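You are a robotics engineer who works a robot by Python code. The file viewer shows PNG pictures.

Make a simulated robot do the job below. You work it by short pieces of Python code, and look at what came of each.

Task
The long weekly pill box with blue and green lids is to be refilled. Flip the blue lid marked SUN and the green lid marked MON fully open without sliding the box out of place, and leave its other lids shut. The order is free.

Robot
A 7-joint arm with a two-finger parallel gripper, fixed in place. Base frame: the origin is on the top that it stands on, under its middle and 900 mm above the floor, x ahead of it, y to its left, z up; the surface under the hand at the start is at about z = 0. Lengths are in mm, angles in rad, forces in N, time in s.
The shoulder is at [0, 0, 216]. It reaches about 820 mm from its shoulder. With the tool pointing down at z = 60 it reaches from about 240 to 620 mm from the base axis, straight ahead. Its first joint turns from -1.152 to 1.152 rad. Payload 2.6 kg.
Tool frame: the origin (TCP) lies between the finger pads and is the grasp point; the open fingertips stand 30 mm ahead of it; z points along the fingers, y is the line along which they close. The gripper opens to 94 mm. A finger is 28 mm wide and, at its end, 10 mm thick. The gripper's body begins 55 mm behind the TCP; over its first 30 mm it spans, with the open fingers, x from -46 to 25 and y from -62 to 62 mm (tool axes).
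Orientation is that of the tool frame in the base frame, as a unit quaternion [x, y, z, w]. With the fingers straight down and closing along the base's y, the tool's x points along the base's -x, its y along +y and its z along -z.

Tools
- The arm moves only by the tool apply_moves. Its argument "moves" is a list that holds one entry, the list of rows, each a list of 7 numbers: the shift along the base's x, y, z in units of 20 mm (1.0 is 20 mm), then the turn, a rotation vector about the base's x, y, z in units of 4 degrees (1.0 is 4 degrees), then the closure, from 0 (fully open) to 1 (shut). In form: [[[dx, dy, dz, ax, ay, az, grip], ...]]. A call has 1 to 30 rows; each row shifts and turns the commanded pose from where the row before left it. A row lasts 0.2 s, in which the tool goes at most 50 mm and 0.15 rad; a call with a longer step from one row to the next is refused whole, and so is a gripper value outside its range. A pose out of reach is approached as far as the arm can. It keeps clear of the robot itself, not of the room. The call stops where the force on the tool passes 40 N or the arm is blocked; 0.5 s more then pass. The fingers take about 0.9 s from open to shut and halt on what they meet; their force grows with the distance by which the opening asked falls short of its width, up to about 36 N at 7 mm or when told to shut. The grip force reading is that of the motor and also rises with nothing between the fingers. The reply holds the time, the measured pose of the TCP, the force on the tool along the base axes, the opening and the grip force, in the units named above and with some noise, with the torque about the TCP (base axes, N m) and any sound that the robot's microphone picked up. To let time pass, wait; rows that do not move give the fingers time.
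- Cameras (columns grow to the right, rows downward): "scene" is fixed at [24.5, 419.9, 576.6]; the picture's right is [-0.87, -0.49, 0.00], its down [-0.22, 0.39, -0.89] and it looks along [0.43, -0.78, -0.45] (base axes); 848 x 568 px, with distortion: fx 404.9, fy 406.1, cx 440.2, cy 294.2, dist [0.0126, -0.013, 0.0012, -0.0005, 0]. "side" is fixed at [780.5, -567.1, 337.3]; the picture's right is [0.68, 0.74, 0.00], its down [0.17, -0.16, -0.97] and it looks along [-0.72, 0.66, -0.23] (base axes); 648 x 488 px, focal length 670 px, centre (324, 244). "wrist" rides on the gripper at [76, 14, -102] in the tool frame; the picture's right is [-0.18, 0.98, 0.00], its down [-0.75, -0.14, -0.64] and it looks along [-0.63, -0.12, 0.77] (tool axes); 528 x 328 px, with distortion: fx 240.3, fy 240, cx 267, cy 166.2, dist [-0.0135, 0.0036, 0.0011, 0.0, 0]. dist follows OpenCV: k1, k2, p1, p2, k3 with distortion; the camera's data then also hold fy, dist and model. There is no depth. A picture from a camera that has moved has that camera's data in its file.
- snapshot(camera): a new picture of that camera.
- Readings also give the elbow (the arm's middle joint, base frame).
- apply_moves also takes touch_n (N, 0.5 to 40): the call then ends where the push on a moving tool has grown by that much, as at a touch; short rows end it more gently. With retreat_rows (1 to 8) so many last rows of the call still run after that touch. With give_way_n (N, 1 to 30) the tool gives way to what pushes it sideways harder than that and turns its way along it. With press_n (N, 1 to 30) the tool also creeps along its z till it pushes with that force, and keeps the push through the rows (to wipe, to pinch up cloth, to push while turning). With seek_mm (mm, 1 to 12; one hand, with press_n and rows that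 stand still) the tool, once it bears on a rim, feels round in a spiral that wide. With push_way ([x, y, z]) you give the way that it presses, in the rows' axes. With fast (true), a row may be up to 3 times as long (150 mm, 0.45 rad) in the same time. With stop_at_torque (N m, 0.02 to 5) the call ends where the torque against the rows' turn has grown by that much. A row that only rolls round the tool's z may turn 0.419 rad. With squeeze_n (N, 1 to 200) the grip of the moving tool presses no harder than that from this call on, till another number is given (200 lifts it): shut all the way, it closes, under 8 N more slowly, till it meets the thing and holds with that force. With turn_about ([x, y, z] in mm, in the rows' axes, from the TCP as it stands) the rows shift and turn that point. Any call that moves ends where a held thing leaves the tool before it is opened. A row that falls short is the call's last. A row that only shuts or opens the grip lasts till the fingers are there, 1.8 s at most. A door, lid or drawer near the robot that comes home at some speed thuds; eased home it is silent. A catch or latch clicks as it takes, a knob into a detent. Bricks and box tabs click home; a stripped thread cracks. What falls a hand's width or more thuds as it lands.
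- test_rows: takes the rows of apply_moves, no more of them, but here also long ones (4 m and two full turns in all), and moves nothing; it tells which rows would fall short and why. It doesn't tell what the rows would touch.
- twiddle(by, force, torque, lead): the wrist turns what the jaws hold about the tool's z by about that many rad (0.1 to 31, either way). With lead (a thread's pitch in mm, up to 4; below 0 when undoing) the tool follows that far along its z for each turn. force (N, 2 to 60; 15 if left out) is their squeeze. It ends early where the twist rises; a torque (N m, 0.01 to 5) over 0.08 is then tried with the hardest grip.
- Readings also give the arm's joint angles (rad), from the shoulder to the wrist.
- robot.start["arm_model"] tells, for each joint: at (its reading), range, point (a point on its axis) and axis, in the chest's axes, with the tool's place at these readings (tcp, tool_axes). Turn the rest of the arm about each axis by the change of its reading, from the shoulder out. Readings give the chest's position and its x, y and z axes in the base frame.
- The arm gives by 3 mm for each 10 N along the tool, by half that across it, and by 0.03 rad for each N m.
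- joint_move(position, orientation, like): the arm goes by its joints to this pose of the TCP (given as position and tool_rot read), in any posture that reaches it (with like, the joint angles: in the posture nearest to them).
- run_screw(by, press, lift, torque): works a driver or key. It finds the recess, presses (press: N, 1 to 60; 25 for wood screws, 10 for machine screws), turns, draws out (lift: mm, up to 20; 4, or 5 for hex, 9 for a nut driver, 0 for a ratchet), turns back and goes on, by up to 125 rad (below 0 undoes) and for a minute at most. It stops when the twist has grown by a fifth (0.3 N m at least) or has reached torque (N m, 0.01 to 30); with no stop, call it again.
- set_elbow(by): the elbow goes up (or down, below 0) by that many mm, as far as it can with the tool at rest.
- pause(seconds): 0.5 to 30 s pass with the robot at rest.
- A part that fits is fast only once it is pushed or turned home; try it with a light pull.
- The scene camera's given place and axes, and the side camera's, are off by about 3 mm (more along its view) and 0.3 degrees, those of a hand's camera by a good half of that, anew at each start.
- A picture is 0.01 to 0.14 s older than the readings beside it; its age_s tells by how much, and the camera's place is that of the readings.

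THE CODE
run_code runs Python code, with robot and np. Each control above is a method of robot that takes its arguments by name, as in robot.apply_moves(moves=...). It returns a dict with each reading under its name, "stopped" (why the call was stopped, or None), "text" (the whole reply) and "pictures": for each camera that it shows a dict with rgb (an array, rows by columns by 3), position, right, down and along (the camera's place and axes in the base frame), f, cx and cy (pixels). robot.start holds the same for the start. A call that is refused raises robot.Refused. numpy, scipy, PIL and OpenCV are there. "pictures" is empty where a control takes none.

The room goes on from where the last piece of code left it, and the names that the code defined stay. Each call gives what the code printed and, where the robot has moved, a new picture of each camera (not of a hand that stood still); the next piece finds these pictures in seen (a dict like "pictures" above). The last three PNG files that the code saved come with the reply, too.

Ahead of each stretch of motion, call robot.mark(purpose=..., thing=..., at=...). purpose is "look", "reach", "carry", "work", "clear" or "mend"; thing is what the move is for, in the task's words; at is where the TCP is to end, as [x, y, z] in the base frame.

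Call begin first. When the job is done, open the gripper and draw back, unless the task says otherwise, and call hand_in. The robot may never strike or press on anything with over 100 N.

Request:
begin()

```text
The code runs in /workdir/runs/start0.
time: 0.0
position: [307.3, -296.9, 314.1]
tool_rot: [-0.001, 1.0, 0.0, 0.0]
contact_force: [0.5, 0.1, -0.7]
ft_torque: [0.0, 0.02, 0.0]
gripper_width: 94.0
grasp_force: 0.0
joint angles: [0.744, 0.291, -0.033, 1.34, -0.565, 1.826, -1.351]
elbow: [86.6, -78.2, 505.5]
chest position: [-0.1, 1.4, 216.8]
chest axes: [[1.0, 0.0, 0.0], [0.0, 1.0, 0.0], [0.0, 0.0, 1.0]]
at 0 s; pictures: scene, wrist, side
```

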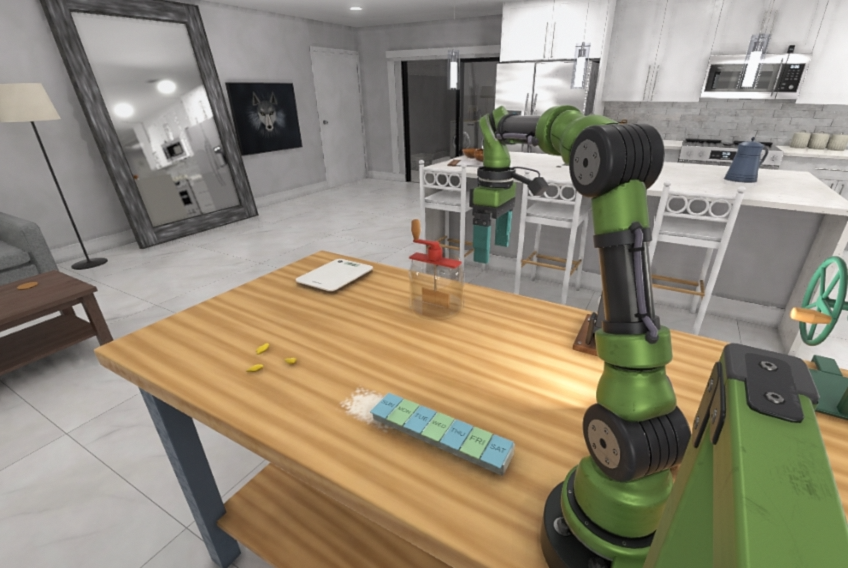

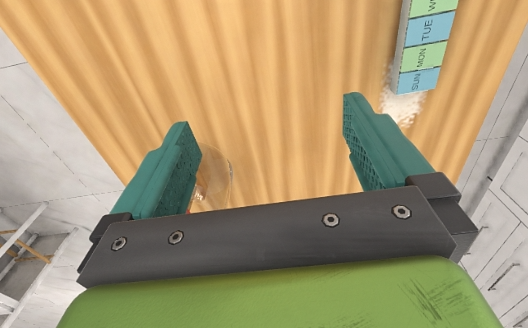

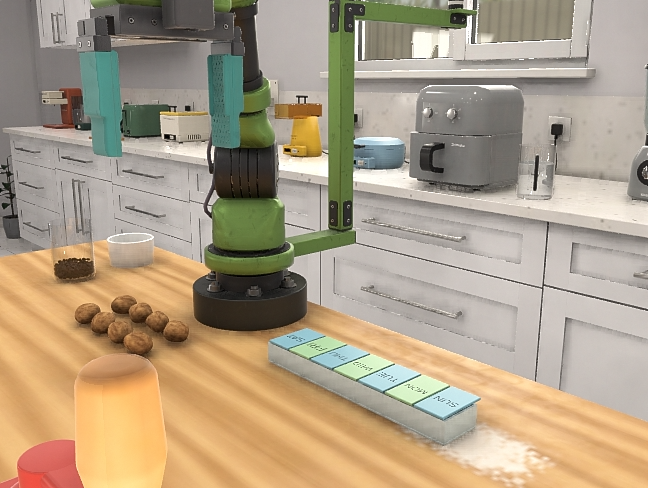

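```python
from PIL import Image
import cv2
S=robot.start
print(S.keys())
for k,v in S['pictures'].items():
    print(k,{a:(b if a!='rgb' else b.shape) for a,b in v.items()})
print(S['arm_model'])
def crop(p,box,s,name):
    im=Image.fromarray(p['rgb']).crop(box)
    im=im.resize((im.width*s,im.height*s),Image.BICUBIC); im.save(name)
P=S['pictures']
crop(P['scene'],(330,370,540,490),6,'a.png')
crop(P['side'],(250,310,510,470),5,'b.png')
crop(P['wrist'],(360,0,480,130),7,'c.png')
```

```text
dict_keys(['stopped', 'text', 'time', 'position', 'tool_rot', 'contact_force', 'ft_torque', 'gripper_width', 'grasp_force', 'joint angles', 'elbow', 'chest position', 'chest axes', 'pictures', 'arm_model'])
scene {'position': array([ 24.5, 419.9, 576.6]), 'right': array([-0.8737, -0.4865,  0.    ]), 'down': array([-0.2196,  0.3945, -0.8923]), 'along': array([ 0.4341, -0.7796, -0.4515]), 'f': 404.9, 'cx': 440.2, 'cy': 294.2, 'fy': 406.1, 'dist': array([ 0.0126, -0.013 ,  0.0012, -0.0005,  0.    ]), 'model': 'radial', 'age_s': 0.041, 'rgb': (568, 848, 3)}
wrist {'position': array([ 229.5, -284.2,  415.2]), 'right': array([ 0.185 ,  0.9827, -0.    ]), 'down': array([ 0.7533, -0.1417,  0.6423]), 'along': array([ 0.6312, -0.1188, -0.7665]), 'f': 240.3, 'cx': 267.0, 'cy': 166.2, 'fy': 240.0, 'dist': array([-0.0135,  0.0036,  0.0011,  0.    ,  0.    ]), 'model': 'radial', 'age_s': 0.044, 'rgb': (328, 528, 3)}
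side {'position': array([ 780.5, -567.1,  337.3]), 'right': array([0.6751, 0.7378, 0.    ]), 'down': array([ 0.1727, -0.158 , -0.9722]), 'along': array([-0.7173,  0.6563, -0.2341]), 'f': 670.4, 'cx': 324.0, 'cy': 244.0, 'age_s': 0.021, 'rgb': (488, 648, 3)}
{'at': [0.74438, 0.29182, -0.03334, 1.34006, -0.56496, 1.82596, -1.35141], 'range': [[-1.11701, 1.11701], [-1.46608, 2.05949], [-2.56563, 2.56563], [0.03491, 2.56563], [-2.86234, 2.86234], [-2.86234, 2.86234], [-3.00197, 3.00197]], 'point': [[0.0, 0.0, -116.0], [0.0, 0.0, 0.0], [19.7, -18.1, 89.1], [84.6, -79.1, 288.9], [156.6, -149.5, 310.6], [306.6, -297.0, 297.8], [306.6, -297.1, 232.8]], 'axis': [[0.0, 0.0, -1.0], [0.6775, 0.7355, 0.0], [0.2117, -0.195, 0.9577], [0.7006, 0.7135, -0.0096], [0.7118, -0.6997, -0.0609], [0.8452, 0.1885, -0.5002], [0.0, 0.0, -1.0]], 'slides': [False, False, False, False, False, False, False], 'tcp': [306.6, -297.1, 97.8], 'tool_axes': [[-1.0, -0.0001, 0.0], [0.0, 1.0, 0.0], [0.0, 0.0, -1.0]]}
at 0 s; pictures: a.png, b.png, c.png
```

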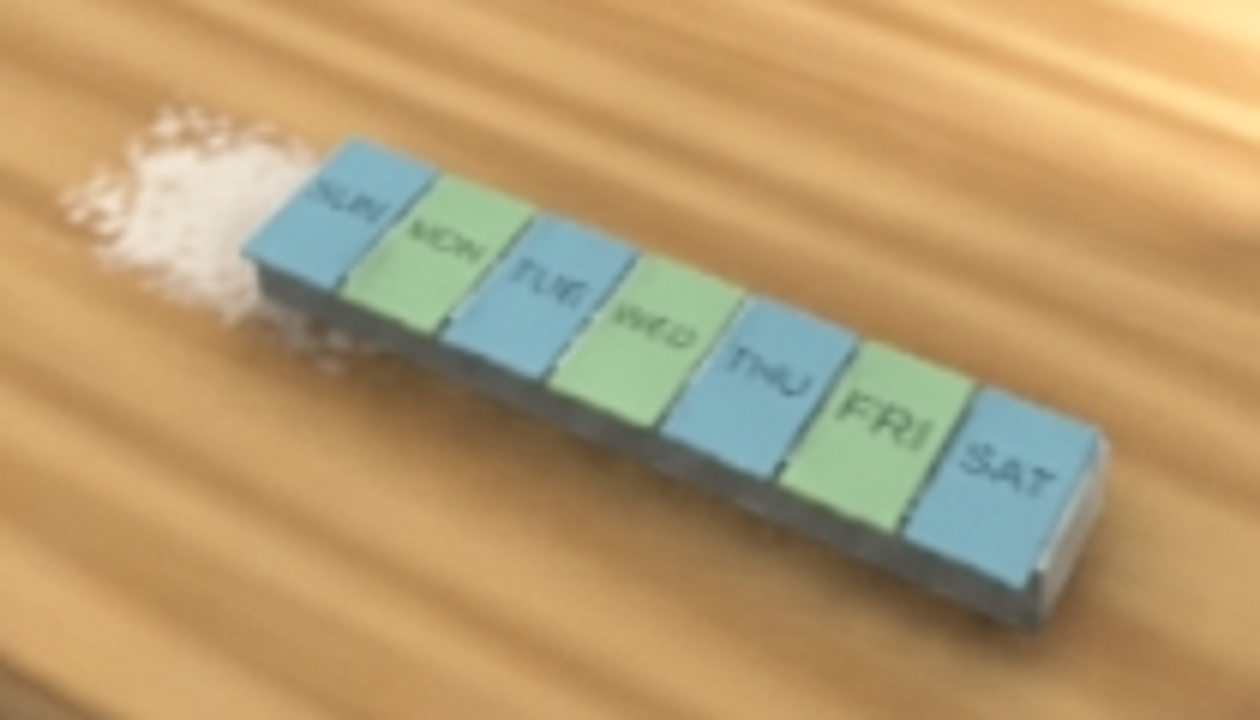

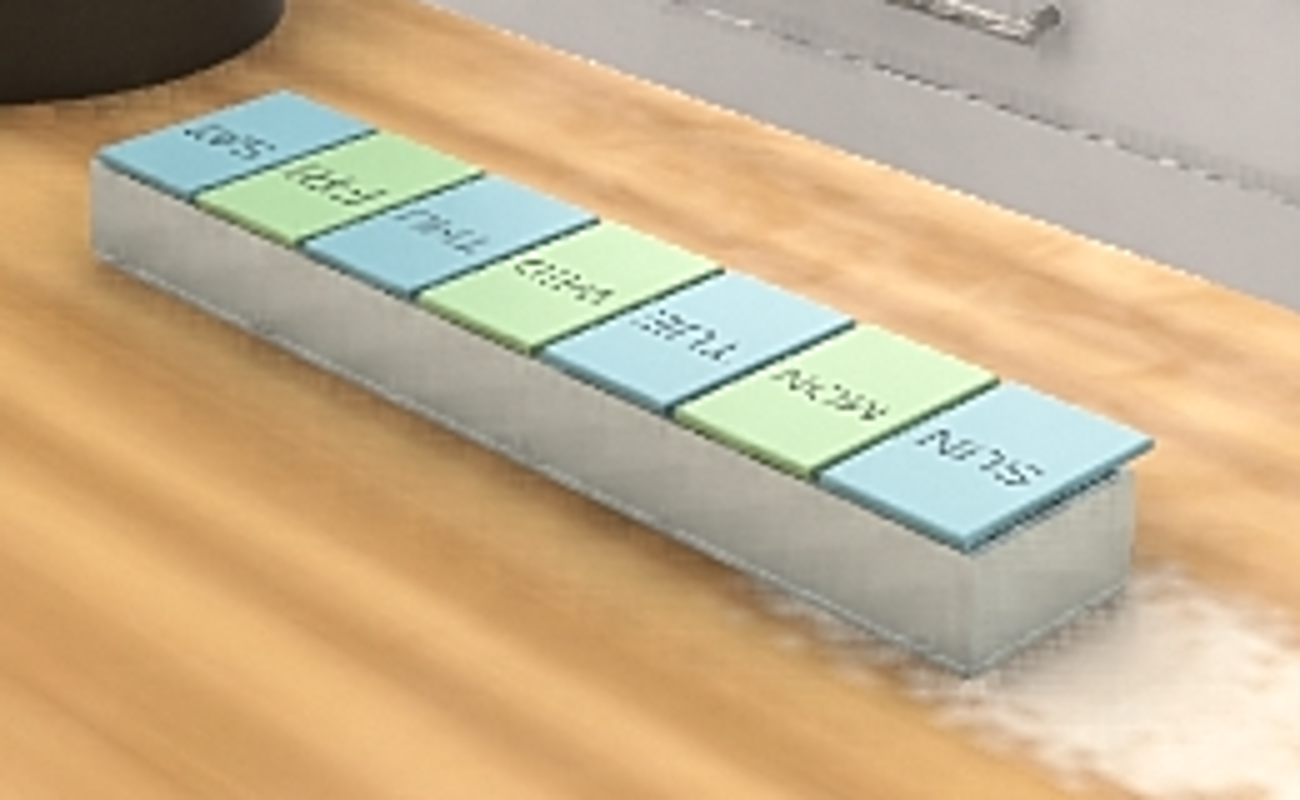

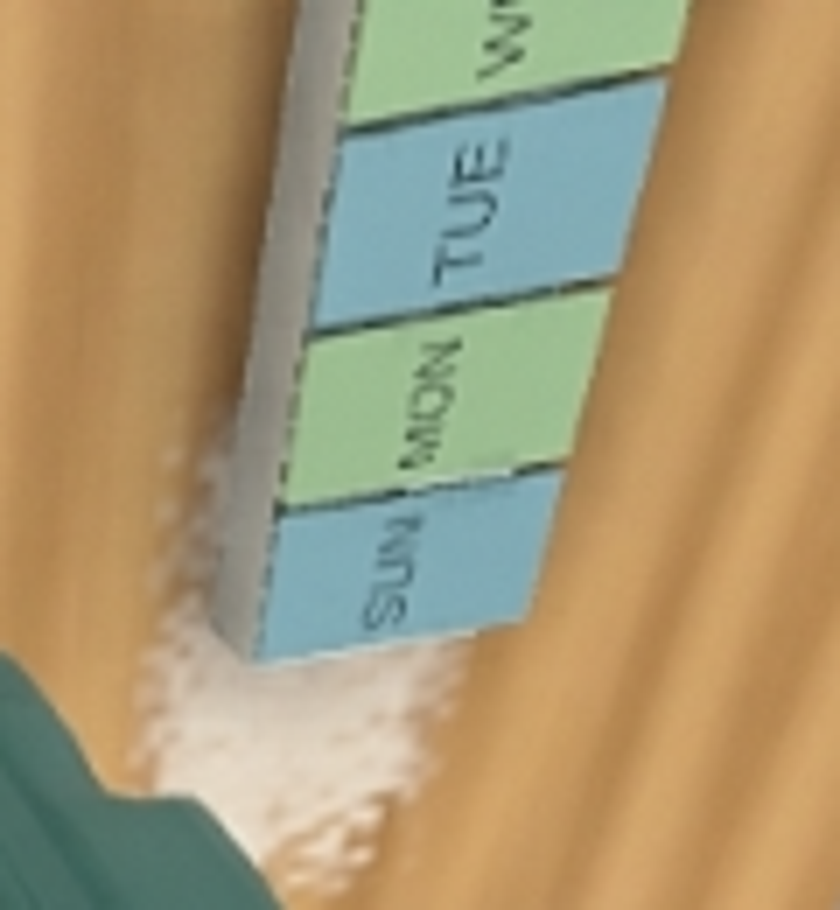

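```python
from scipy.optimize import least_squares
from scipy.spatial.transform import Rotation as R
def K(p): return np.array([[p['f'],0,p['cx']],[0,p.get('fy',p['f']),p['cy']],[0,0,1.]])
def D(p): return np.array(p.get('dist',np.zeros(5)),float)
def RM(p): return np.array([p['right'],p['down'],p['along']],float)
def proj(p,X):
    X=np.atleast_2d(np.array(X,float)); c=(X-p['position'])@RM(p).T
    uv,_=cv2.projectPoints(c.reshape(-1,1,3),np.zeros(3),np.zeros(3),K(p),D(p)); return uv.reshape(-1,2)
def ray(p,uv):
    n=cv2.undistortPoints(np.array(uv,float).reshape(1,1,2),K(p),D(p)).ravel()
    d=RM(p).T@np.array([n[0],n[1],1]); return np.array(p['position'],float),d/np.linalg.norm(d)
def onz(p,uv,z):
    o,d=ray(p,uv); return o+d*(z-o[2])/d[2]
def tri(obs):
    A=np.zeros((3,3));b=np.zeros(3)
    for p,uv in obs:
        o,d=ray(p,uv);M=np.eye(3)-np.outer(d,d);A+=M;b+=M@o
    X=np.linalg.solve(A,b)
    return X,[np.round(proj(p,X)[0]-uv,1) for p,uv in obs]
sc=lambda x,y:np.array([330+x/6-.5,370+y/6-.5])
sd=lambda x,y:np.array([250+x/5-.5,310+y/5-.5])
wr=lambda x,y:np.array([360+x/7-.5,y/7-.5])
np.set_printoptions(precision=1,suppress=True)
print('SUN tab outer',tri([(P['scene'],sc(241,251)),(P['side'],sd(1155,440)),(P['wrist'],wr(527,620))]))
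print('SUN hinge outer',tri([(P['scene'],sc(354,136)),(P['side'],sd(968,540)),(P['wrist'],wr(254,664))]))
print('SUN/MON tab',tri([(P['scene'],sc(338,290)),(P['side'],sd(1000,379)),(P['wrist'],wr(566,465))]))
print('SUN/MON hinge',tri([(P['scene'],sc(443,173)),(P['side'],sd(815,470)),(P['wrist'],wr(280,513))]))
print('MON/TUE tab',tri([(P['scene'],sc(439,335)),(P['side'],sd(856,321)),(P['wrist'],wr(615,279))]))
print('MON/TUE hinge',tri([(P['scene'],sc(540,210)),(P['side'],sd(672,406)),(P['wrist'],wr(310,337))]))
print('TUE/WED tab',tri([(P['scene'],sc(546,380)),(P['side'],sd(724,268)),(P['wrist'],wr(671,70))]))
print('SAT tab',tri([(P['scene'],sc(1022,590)),(P['side'],sd(283,90))]))
print('SAT hinge',tri([(P['scene'],sc(1101,430)),(P['side'],sd(98,152))]))
print('bottom',onz(P['side'],sd(968,678),0),onz(P['side'],sd(1130,588),0),onz(P['side'],sd(93,255),0),onz(P['scene'],sc(1035,628),0), onz(P['wrist'],wr(212,615),0))
```

```text
SUN tab outer (array([432. , -35. ,  27.2]), [array([ 0.4, -1.6]), array([0.5, 3.4]), array([ 2.4, -1.1])])
SUN hinge outer (array([432.4, -97.2,  27.5]), [array([ 0.4, -1.5]), array([-0.4,  3.9]), array([ 2.5, -0.7])])
SUN/MON tab (array([394.8, -36. ,  27.6]), [array([ 0.3, -1.8]), array([0.8, 3.3]), array([ 2.5, -1.6])])
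SUN/MON hinge (array([395.4, -96.8,  27.7]), [array([ 0.6, -1.6]), array([0.2, 3.9]), array([ 2.6, -1. ])])
MON/TUE tab (array([356.3, -35.7,  27.5]), [array([ 0.4, -1.8]), array([1. , 3.3]), array([ 2.7, -1.8])])
MON/TUE hinge (array([357.5, -96.9,  28. ]), [array([ 0.5, -1.5]), array([0.2, 3.5]), array([ 2.6, -1.1])])
TUE/WED tab (array([318.2, -35.8,  27.7]), [array([ 0.3, -1.8]), array([0.9, 3.1]), array([ 2.8, -2.3])])
SAT tab (array([163.1, -31.4,  28.9]), [array([ 1. , -0.4]), array([1.2, 0.5])])
SAT hinge (array([164.2, -93.7,  29.2]), [array([ 0.4, -0.2]), array([0.6, 0.3])])
bottom [430.5 -92.3   0. ] [431.1 -40.6   0. ] [158.2 -92.3   0. ] [163.7 -43.5   0. ] [ 431.9 -100.6   -0. ]
at 0 s; pictures: none, as the robot has not moved
```

```python
def avg(cam,n=6):
    ps=[robot.snapshot(camera=cam)['pictures'][cam] for _ in range(n)]
    p=dict(ps[-1]); p['rgb']=np.mean([q['rgb'].astype(float) for q in ps],0).round().astype(np.uint8)
    for k in ['position','right','down','along']: p[k]=np.mean([q[k] for q in ps],0)
    return p
P0={c:avg(c) for c in ['scene','side','wrist']}
crop(P0['side'],(60,0,280,170),6,'a.png')
crop(P0['scene'],(440,90,600,280),6,'b.png')
crop(P0['side'],(390,365,500,455),12,'c.png')
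```

```text
at 0 s; pictures: a.png, b.png, c.png
```

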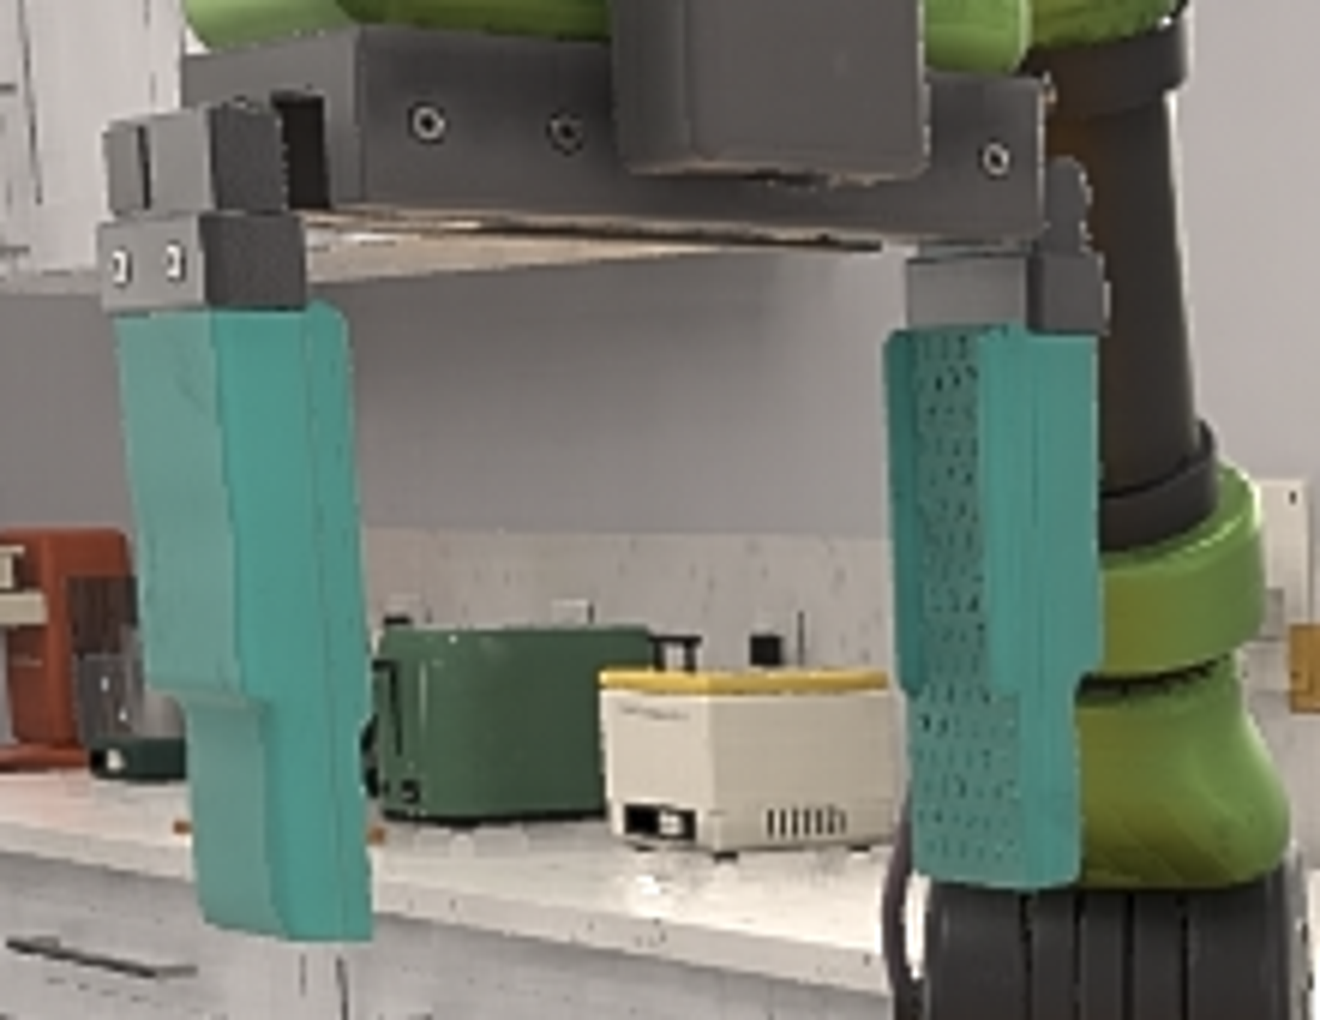

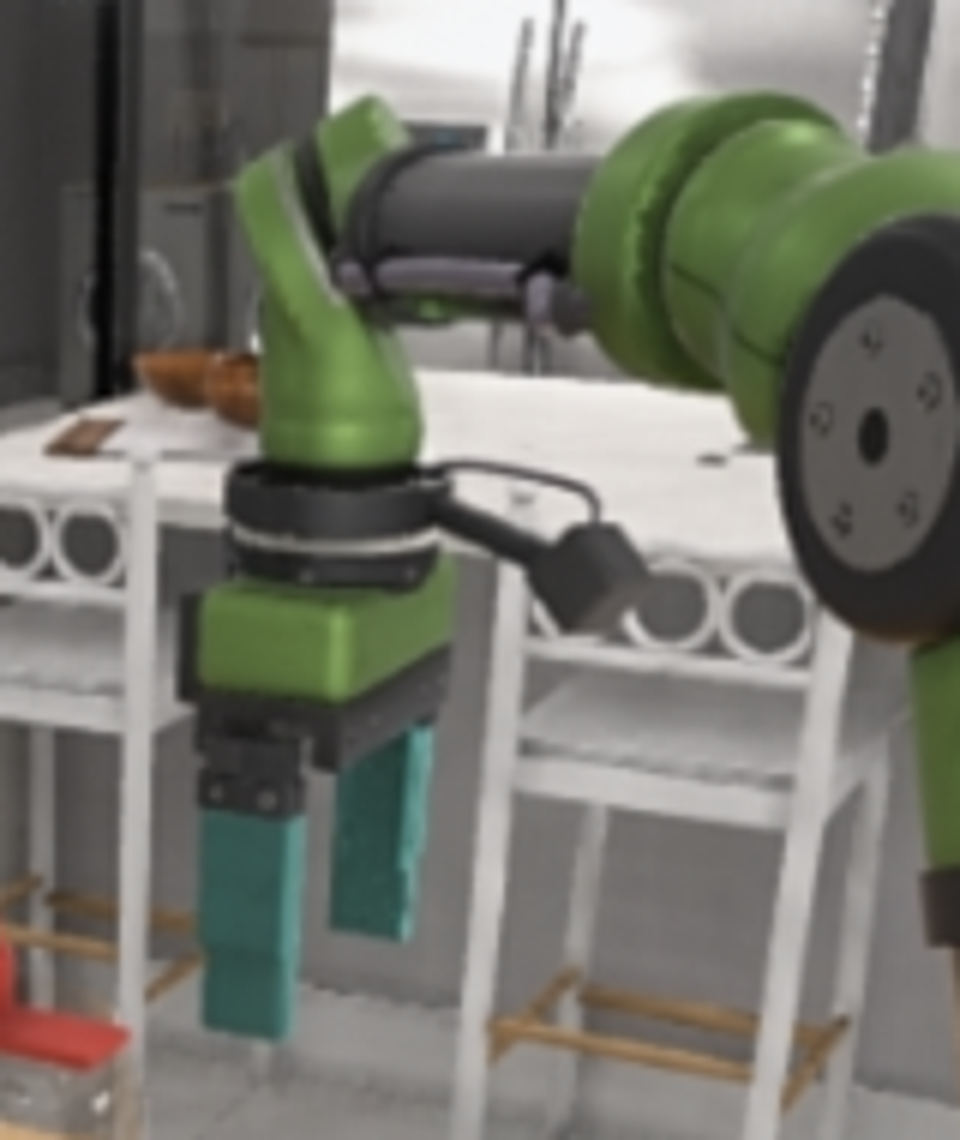

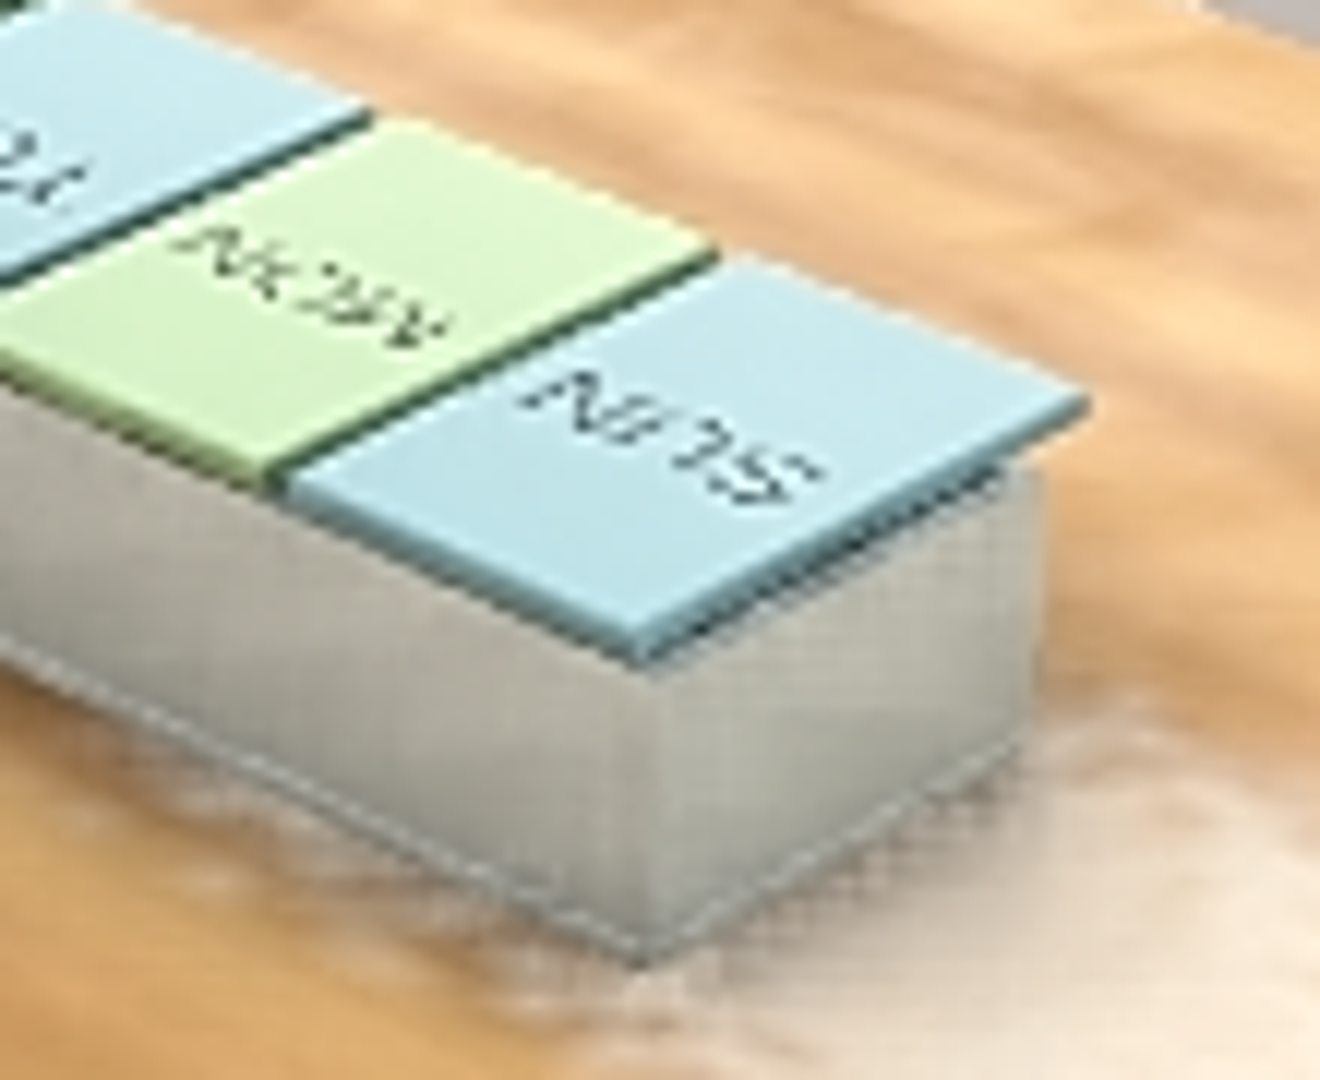

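```python
from PIL import ImageDraw
def adj(p,v):
    q=dict(p); r=R.from_rotvec(np.radians(v[3:6]))
    q['position']=p['position']+v[:3]
    for k in ['right','down','along']: q[k]=r.apply(p[k])
    return q
def tips(pos,quat,w):
    r=R.from_quat(quat); out=[]
    for s in (-1,1):
        out.append(np.array(pos)+r.apply([[-14,s*w/2,30],[14,s*w/2,30],[14,s*(w/2+10),30],[-14,s*(w/2+10),30]]))
    return out
def overlay(p,box,s,polys,name,col='red'):
    im=Image.fromarray(p['rgb']).crop(box); im=im.resize((im.width*s,im.height*s),Image.BICUBIC)
    d=ImageDraw.Draw(im)
    for pl in polys:
        uv=(proj(p,pl)+.5-np.array(box[:2]))*s
        pts=[tuple(u) for u in uv]; d.line(pts+[pts[0]],fill=col,width=1)
    im.save(name)
T=tips(S['position'],S['tool_rot'],94)
overlay(P0['side'],(60,0,280,170),6,T,'a.png')
overlay(P0['scene'],(460,200,530,280),12,T,'b.png')
overlay(P0['wrist'],(120,60,460,240),4,T,'c.png')
```

```text
at 0 s; pictures: a.png, b.png, c.png
```

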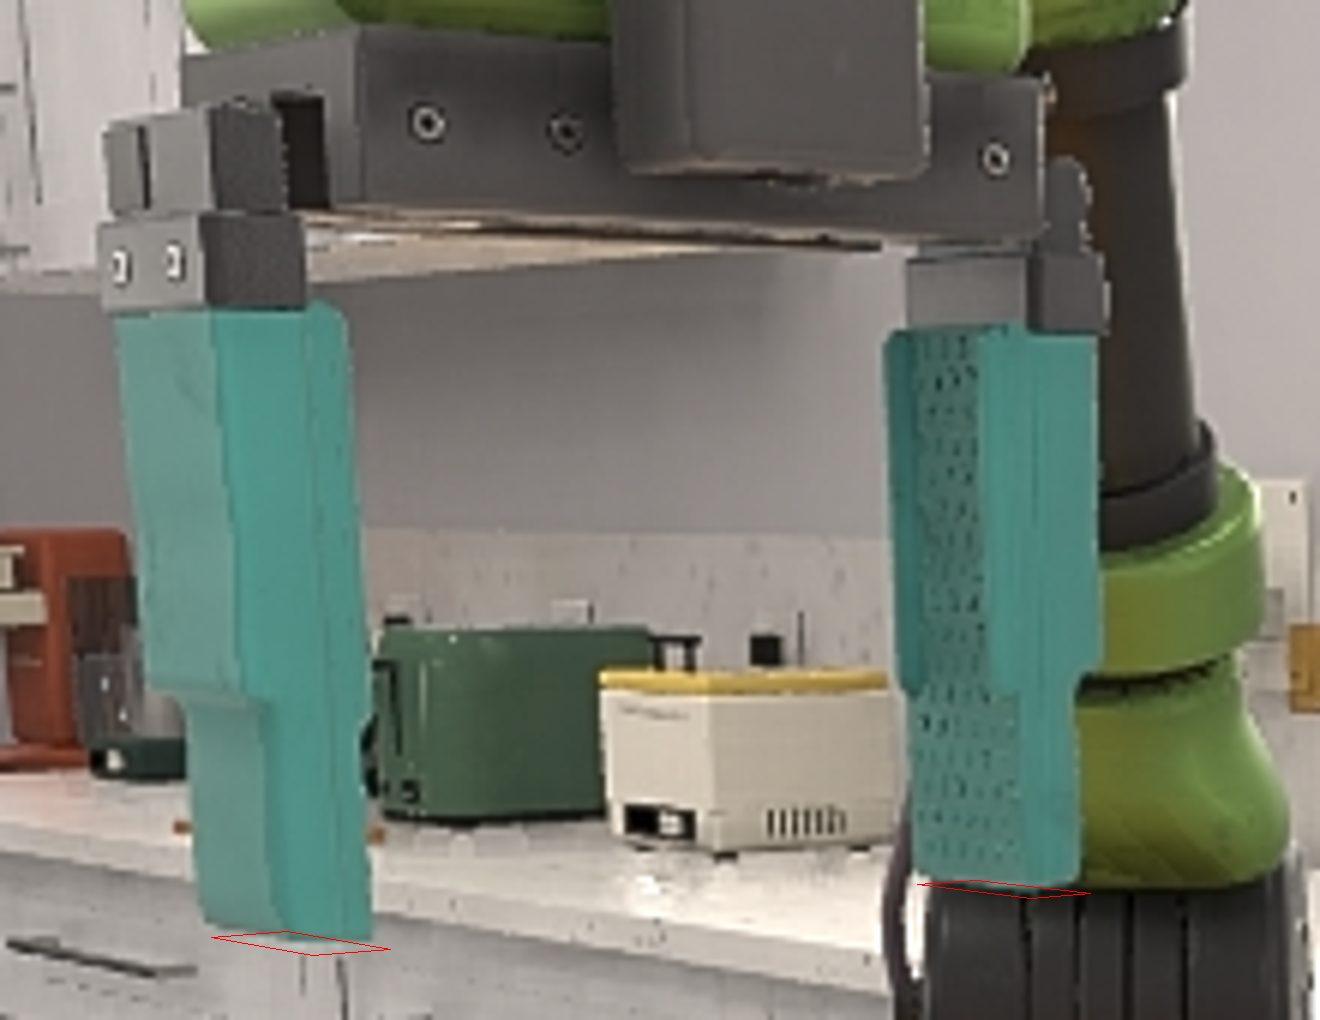

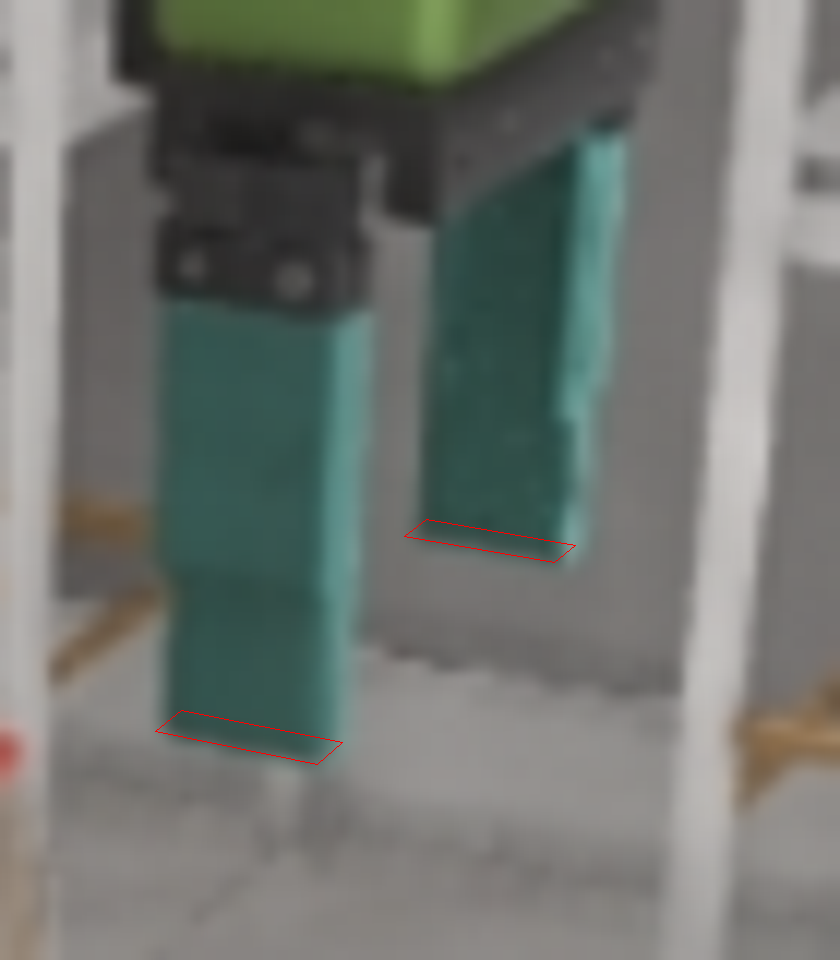

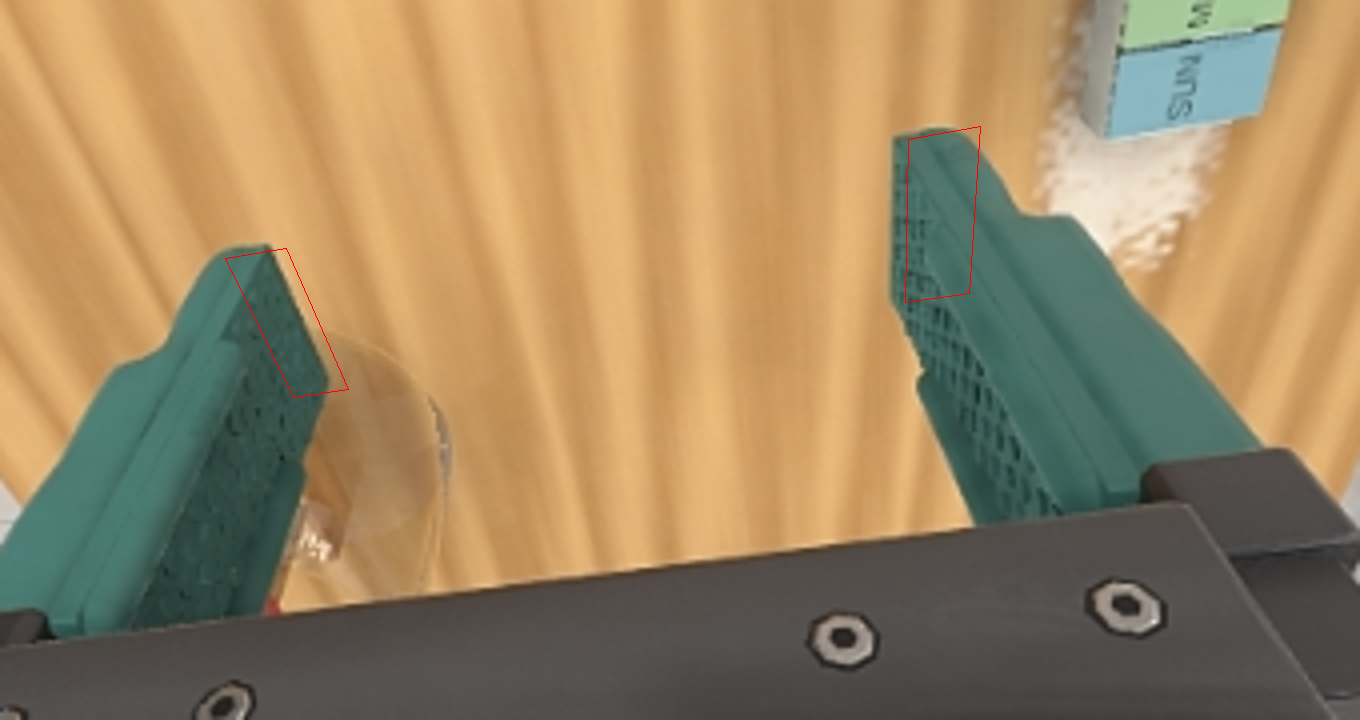

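```python
# box frame: u along length from SUN outer end (towards -x), v from hinge edge to tab (+y)
def bx(b,u,v,z):
    x0,y0,yaw=b[:3]; c,s=np.cos(yaw),np.sin(yaw)
    return np.array([x0-u*c-v*s, y0-u*s+v*c, z])
pos0=np.array(S['position']); r0=R.from_quat(S['tool_rot'])
tp=lambda x,y,z: pos0+r0.apply([x,y,z])
sdf=lambda x,y:np.array([60+x/6-.5,y/6-.5]); scf=lambda x,y:np.array([460+x/12-.5,200+y/12-.5]); wrf=lambda x,y:np.array([120+x/4-.5,60+y/4-.5])
sd2=lambda x,y:np.array([390+x/12-.5,365+y/12-.5])
# b: x0,y0,yaw,pitch,L,H,B,e,zt
g=0.8
OBS=[
 ('scene',P0['scene'],lambda b:bx(b,g,b[4],b[5]),sc(241,251),.5),('side',P0['side'],lambda b:bx(b,g,b[4],b[5]),sd2(1092,393),.5),('wrist',P0['wrist'],lambda b:bx(b,g,b[4],b[5]),wr(527,620),.5),
 ('scene',P0['scene'],lambda b:bx(b,g,0,b[5]),sc(354,136),.5),('side',P0['side'],lambda b:bx(b,g,0,b[5]),sd2(638,636),.5),('wrist',P0['wrist'],lambda b:bx(b,g,0,b[5]),wr(256,664),.5),
 ('scene',P0['scene'],lambda b:bx(b,b[3],b[4],b[5]),sc(338,290),.5),('side',P0['side'],lambda b:bx(b,b[3]+g,b[4],b[5]),sd2(718,243),.5),('wrist',P0['wrist'],lambda b:bx(b,b[3],b[4],b[5]),wr(566,465),.5),
 ('scene',P0['scene'],lambda b:bx(b,b[3],0,b[5]),sc(443,173),.5),('side',P0['side'],lambda b:bx(b,b[3]+g,0,b[5]),sd2(258,464),.5),('wrist',P0['wrist'],lambda b:bx(b,b[3],0,b[5]),wr(282,513),.5),
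 ('scene',P0['scene'],lambda b:bx(b,2*b[3],b[4],b[5]),sc(439,335),.5),('side',P0['side'],lambda b:bx(b,2*b[3]+g,b[4],b[5]),sd2(372,104),.5),('wrist',P0['wrist'],lambda b:bx(b,2*b[3],b[4],b[5]),wr(615,279),.5),
 ('scene',P0['scene'],lambda b:bx(b,2*b[3],0,b[5]),sc(540,210),.5),('side',P0['side'],lambda b:bx(b,2*b[3],0,b[5]),sd(672,404),.7),('wrist',P0['wrist'],lambda b:bx(b,2*b[3],0,b[5]),wr(312,337),.5),
 ('scene',P0['scene'],lambda b:bx(b,3*b[3],b[4],b[5]),sc(546,380),.5),('side',P0['side'],lambda b:bx(b,3*b[3],b[4],b[5]),sd(724,268),.7),('wrist',P0['wrist'],lambda b:bx(b,3*b[3],b[4],b[5]),wr(671,70),.5),
 ('scene',P0['scene'],lambda b:bx(b,7*b[3]-g,b[4],b[5]),sc(1022,588),.6),('side',P0['side'],lambda b:bx(b,7*b[3]-g,b[4],b[5]),sd(283,90),.6),
 ('scene',P0['scene'],lambda b:bx(b,7*b[3]-g,0,b[5]),sc(1101,430),.6),('side',P0['side'],lambda b:bx(b,7*b[3]-g,0,b[5]),sd(98,152),.6),
 ('side',P0['side'],lambda b:bx(b,-b[7],0,b[8]),sd2(648,972),.6),('side',P0['side'],lambda b:bx(b,-b[7],b[6],b[8]),sd2(1035,750),.8),
 ('side',P0['side'],lambda b:bx(b,7*b[3]+b[7],0,b[8]),sd(93,258),.8),('scene',P0['scene'],lambda b:bx(b,7*b[3]+b[7],b[6],b[8]),sc(1037,630),.8),
 # fingers
 ('side',P0['side'],lambda b:tp(-14,-47,30),sdf(373,940),.7),('side',P0['side'],lambda b:tp(-14,47,30),sdf(1025,890),.7),('side',P0['side'],lambda b:tp(14,47,30),sdf(911,877),.7),
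 ('scene',P0['scene'],lambda b:tp(-14,-47,30),scf(417,541),.7),('scene',P0['scene'],lambda b:tp(14,-47,30),scf(565,567),.7),('scene',P0['scene'],lambda b:tp(14,47,30),scf(348,748),.7),
 ('wrist',P0['wrist'],lambda b:tp(14,-47,30),wrf(270,244),.5),('wrist',P0['wrist'],lambda b:tp(-14,-47,30),wrf(332,386),.5),
 ('wrist',P0['wrist'],lambda b:tp(14,47,30),wrf(893,135),.5),('wrist',P0['wrist'],lambda b:tp(-14,47,30),wrf(891,299),.5),
]
def adjc(p,v):
    # offsets in the camera's own axes
    q=dict(p); M=RM(p); r=R.from_rotvec(M.T@np.radians(v[3:6]))
    q['position']=p['position']+M.T@v[:3]
    for k in ['right','down','along']: q[k]=r.apply(p[k])
    return q
CI={'scene':9,'side':15,'wrist':21}
def res(x,obs):
    b=x[:9]; r=[]
    for c,p,f,uv,s in obs:
        r+=list((proj(adjc(p,x[CI[c]:CI[c]+6]),f(b))[0]-uv)/s)
    for c,k in [('scene',1),('side',1),('wrist',.6)]:
        r+=list(x[CI[c]:CI[c]+6]/(k*np.array([2.5,2.5,4,.25,.25,.25])))
    r.append(b[8]/1.0)
    return np.array(r)
x0=np.r_[433,-96,0,38.3,61,30,53,1,0,np.zeros(18)]
sol=least_squares(res,x0,args=(OBS,)); X=sol.x
cov=np.linalg.inv(sol.jac.T@sol.jac)
np.set_printoptions(precision=3,suppress=True,linewidth=150)
print(X[:9]);print(np.sqrt(np.diag(cov))[:9]);print(X[9:].reshape(3,6));print(np.sqrt(np.mean(sol.fun**2)),np.abs(sol.fun).max())
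```

```text
[434.458 -96.874   0.003  38.021  60.989  28.771  51.305   1.786   0.326]
[0.819 0.866 0.003 0.134 0.383 0.792 1.06  0.556 0.804]
[[-0.128 -1.2    6.926  0.085 -0.036  0.128]
 [ 1.016 -0.527 -1.426 -0.243  0.042  0.141]
 [ 1.843  0.719  0.343  0.07   0.217 -0.019]]
0.5714699922620485 1.772804594207977
at 0 s; pictures: none, as the robot has not moved
```

```python
Rdown=R.from_quat([0,1,0,0])
def Rt(th): return R.from_rotvec([-np.radians(90-th),0,0])*Rdown
TIP=np.array([0,47,30.])
def tcp_of(tip,r): return np.array(tip,float)-r.apply(TIP)
cur=dict(p=np.array(S['position'],float),r=R.from_quat(S['tool_rot']))
def mkrows(poses,grip=0):
    p,r=cur['p'],cur['r']; rows=[]
    for q,s in poses:
        rows.append([float(a) for a in list((q-p)/20)+list(np.degrees((s*r.inv()).as_rotvec())/4)+[grip]]); p,r=q,s
    return rows
def show(o):
    r=R.from_quat(o['tool_rot'])
    print('t',o['time'],'stop',o['stopped'],'tip',np.round(np.array(o['position'])+r.apply(TIP),1),'z',r.apply([0,0,1]),'F',o['contact_force'],'T',o['ft_torque'])
    print(o['text'])
def go(poses,**kw):
    o=robot.apply_moves(moves=[mkrows(poses)],**kw)
    if o['stopped'] is None: cur['p'],cur['r']=poses[-1]
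    else: cur['p'],cur['r']=np.array(o['position'],float),R.from_quat(o['tool_rot'])
    show(o); return o
ss=lambda t:np.clip(t,0,1)**2*(3-2*np.clip(t,0,1))
def bez(Ps,t):
    Ps=[np.array(p,float) for p in Ps]
    while len(Ps)>1: Ps=[a+(b-a)*t for a,b in zip(Ps,Ps[1:])]
    return Ps[0]
r1=Rt(20); p3=tcp_of([415.5,-22,19],r1); p0=cur['p']
rv=(r1*cur['r'].inv()).as_rotvec()
N=18; poses=[]
for i in range(1,N+1):
    t=ss(i/N)
    poses.append((bez([p0,p0+[30,120,-10],p3+[0,60,90],p3],t),R.from_rotvec(rv*ss(i/(N-2)))*cur['r']))
for q,s in poses: print(np.round(q),np.round(q+s.apply(TIP)))
rows=mkrows(poses); print(np.linalg.norm(np.array(rows)[:,:3],axis=1).max()*20,np.linalg.norm(np.array(rows)[:,3:6],axis=1).max()*4)
print(robot.test_rows(moves=[rows])['text'])
print('churn handle',tri([(P['scene'],np.array([415,220.])),(P['side'],np.array([118,362.]))]))
```

```text
[ 308. -294.  314.] [ 308. -247.  283.]
[ 311. -284.  313.] [ 310. -239.  280.]
[ 315. -269.  310.] [ 315. -225.  275.]
[ 321. -247.  304.] [ 321. -207.  266.]
[ 329. -220.  296.] [ 329. -183.  254.]
[ 338. -189.  283.] [ 338. -157.  238.]
[ 349. -155.  267.] [ 349. -128.  218.]
[ 361. -120.  247.] [361. -98. 195.]
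[373. -86. 224.] [373. -71. 170.]
[384. -56. 199.] [384. -47. 144.]
[394. -32. 174.] [394. -28. 119.]
[402. -14. 150.] [402. -16.  95.]
[408.  -4. 129.] [408. -10.  73.]
[412.  -0. 110.] [412.  -9.  55.]
[414.  -1.  94.] [414. -12.  40.]
[415.  -5.  83.] [415. -17.  28.]
[415.  -8.  76.] [415. -20.  21.]
[416. -10.  73.] [416. -22.  19.]
42.322719743645216 6.528327943803369
every row is in reach
churn handle (array([ 608.344, -488.896,  258.367]), [array([ 0.3, -0.3]), array([3. , 2.2])])
at 0 s; pictures: scene, wrist, side
```

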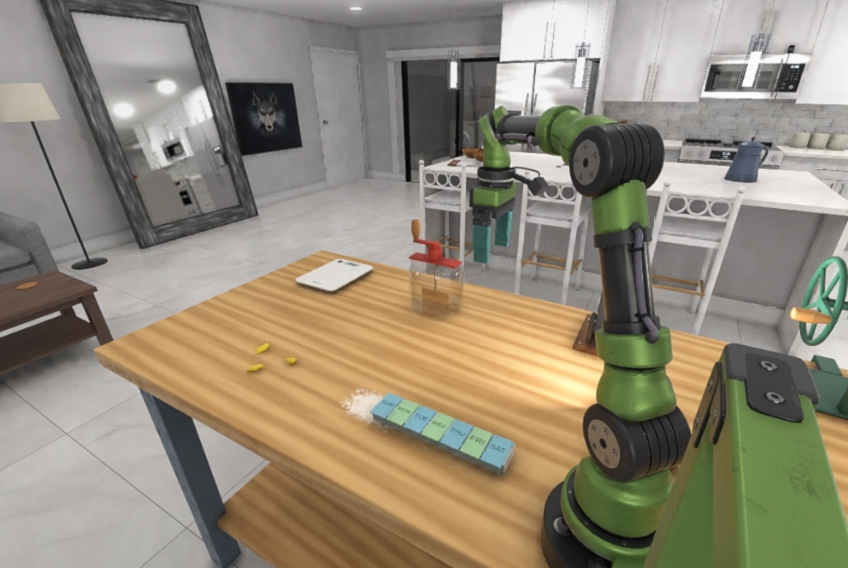

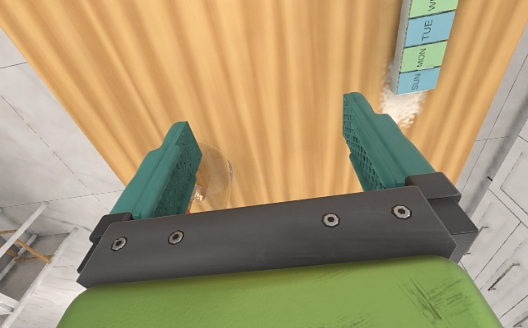

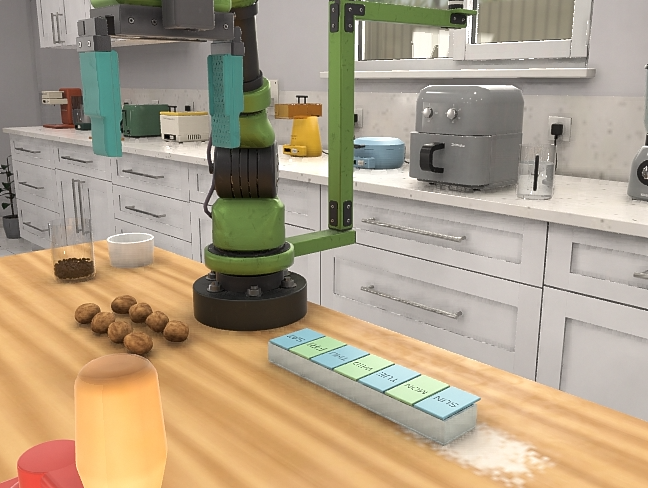

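```python
robot.mark(purpose="reach",thing="blue lid marked SUN",at=[float(a) for a in p3])
o=go(poses)
P1={c:avg(c,4) for c in ['scene','side','wrist']}
A=lambda c,p:adjc(p,X[CI[c]:CI[c]+6])
def lidpoly(b,i,phi=0):
    c,s=np.cos(np.radians(phi)),np.sin(np.radians(phi))
    return [bx(b,i*b[3]+g,0,b[5]),bx(b,(i+1)*b[3]-g,0,b[5]),bx(b,(i+1)*b[3]-g,b[4]*c,b[5]+b[4]*s),bx(b,i*b[3]+g,b[4]*c,b[5]+b[4]*s)]
def bodypoly(b,z): return [bx(b,-b[7],0,z),bx(b,7*b[3]+b[7],0,z),bx(b,7*b[3]+b[7],b[6],z),bx(b,-b[7],b[6],z)]
b=X[:9]
pl=[lidpoly(b,i) for i in range(3)]+tips(o['position'],o['tool_rot'],94)
overlay(A('wrist',P1['wrist']),(180,0,460,200),5,pl,'a.png')
overlay(A('side',P1['side']),(380,290,560,460),7,pl+[bodypoly(b,0)],'b.png')
```

```text
t 3.9 stop None tip [415.  -21.5  19.3] z [-0.    -0.94  -0.341] F [-0.8, -0.3, -0.7] T [-0.02, -0.01, 0.0]
time: 3.9
position: [414.7, -9.3, 73.7]
tool_rot: [0.003, 0.819, -0.574, 0.002]
contact_force: [-0.8, -0.3, -0.7]
ft_torque: [-0.02, -0.01, 0.0]
gripper_width: 94.0
grasp_force: 0.1
joint angles: [-0.298, 0.906, 0.147, 1.67, -1.737, 1.897, 0.485]
elbow: [248.2, 76.8, 384.2]
joints allow a turn about the tool's z of: [2.967, -3.491]
chest position: [-0.1, 1.4, 216.8]
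chest axes: [[1.0, 0.0, 0.0], [0.0, 1.0, 0.0], [0.0, 0.0, 1.0]]
at 4 s; pictures: scene, wrist, side, a.png, b.png
```

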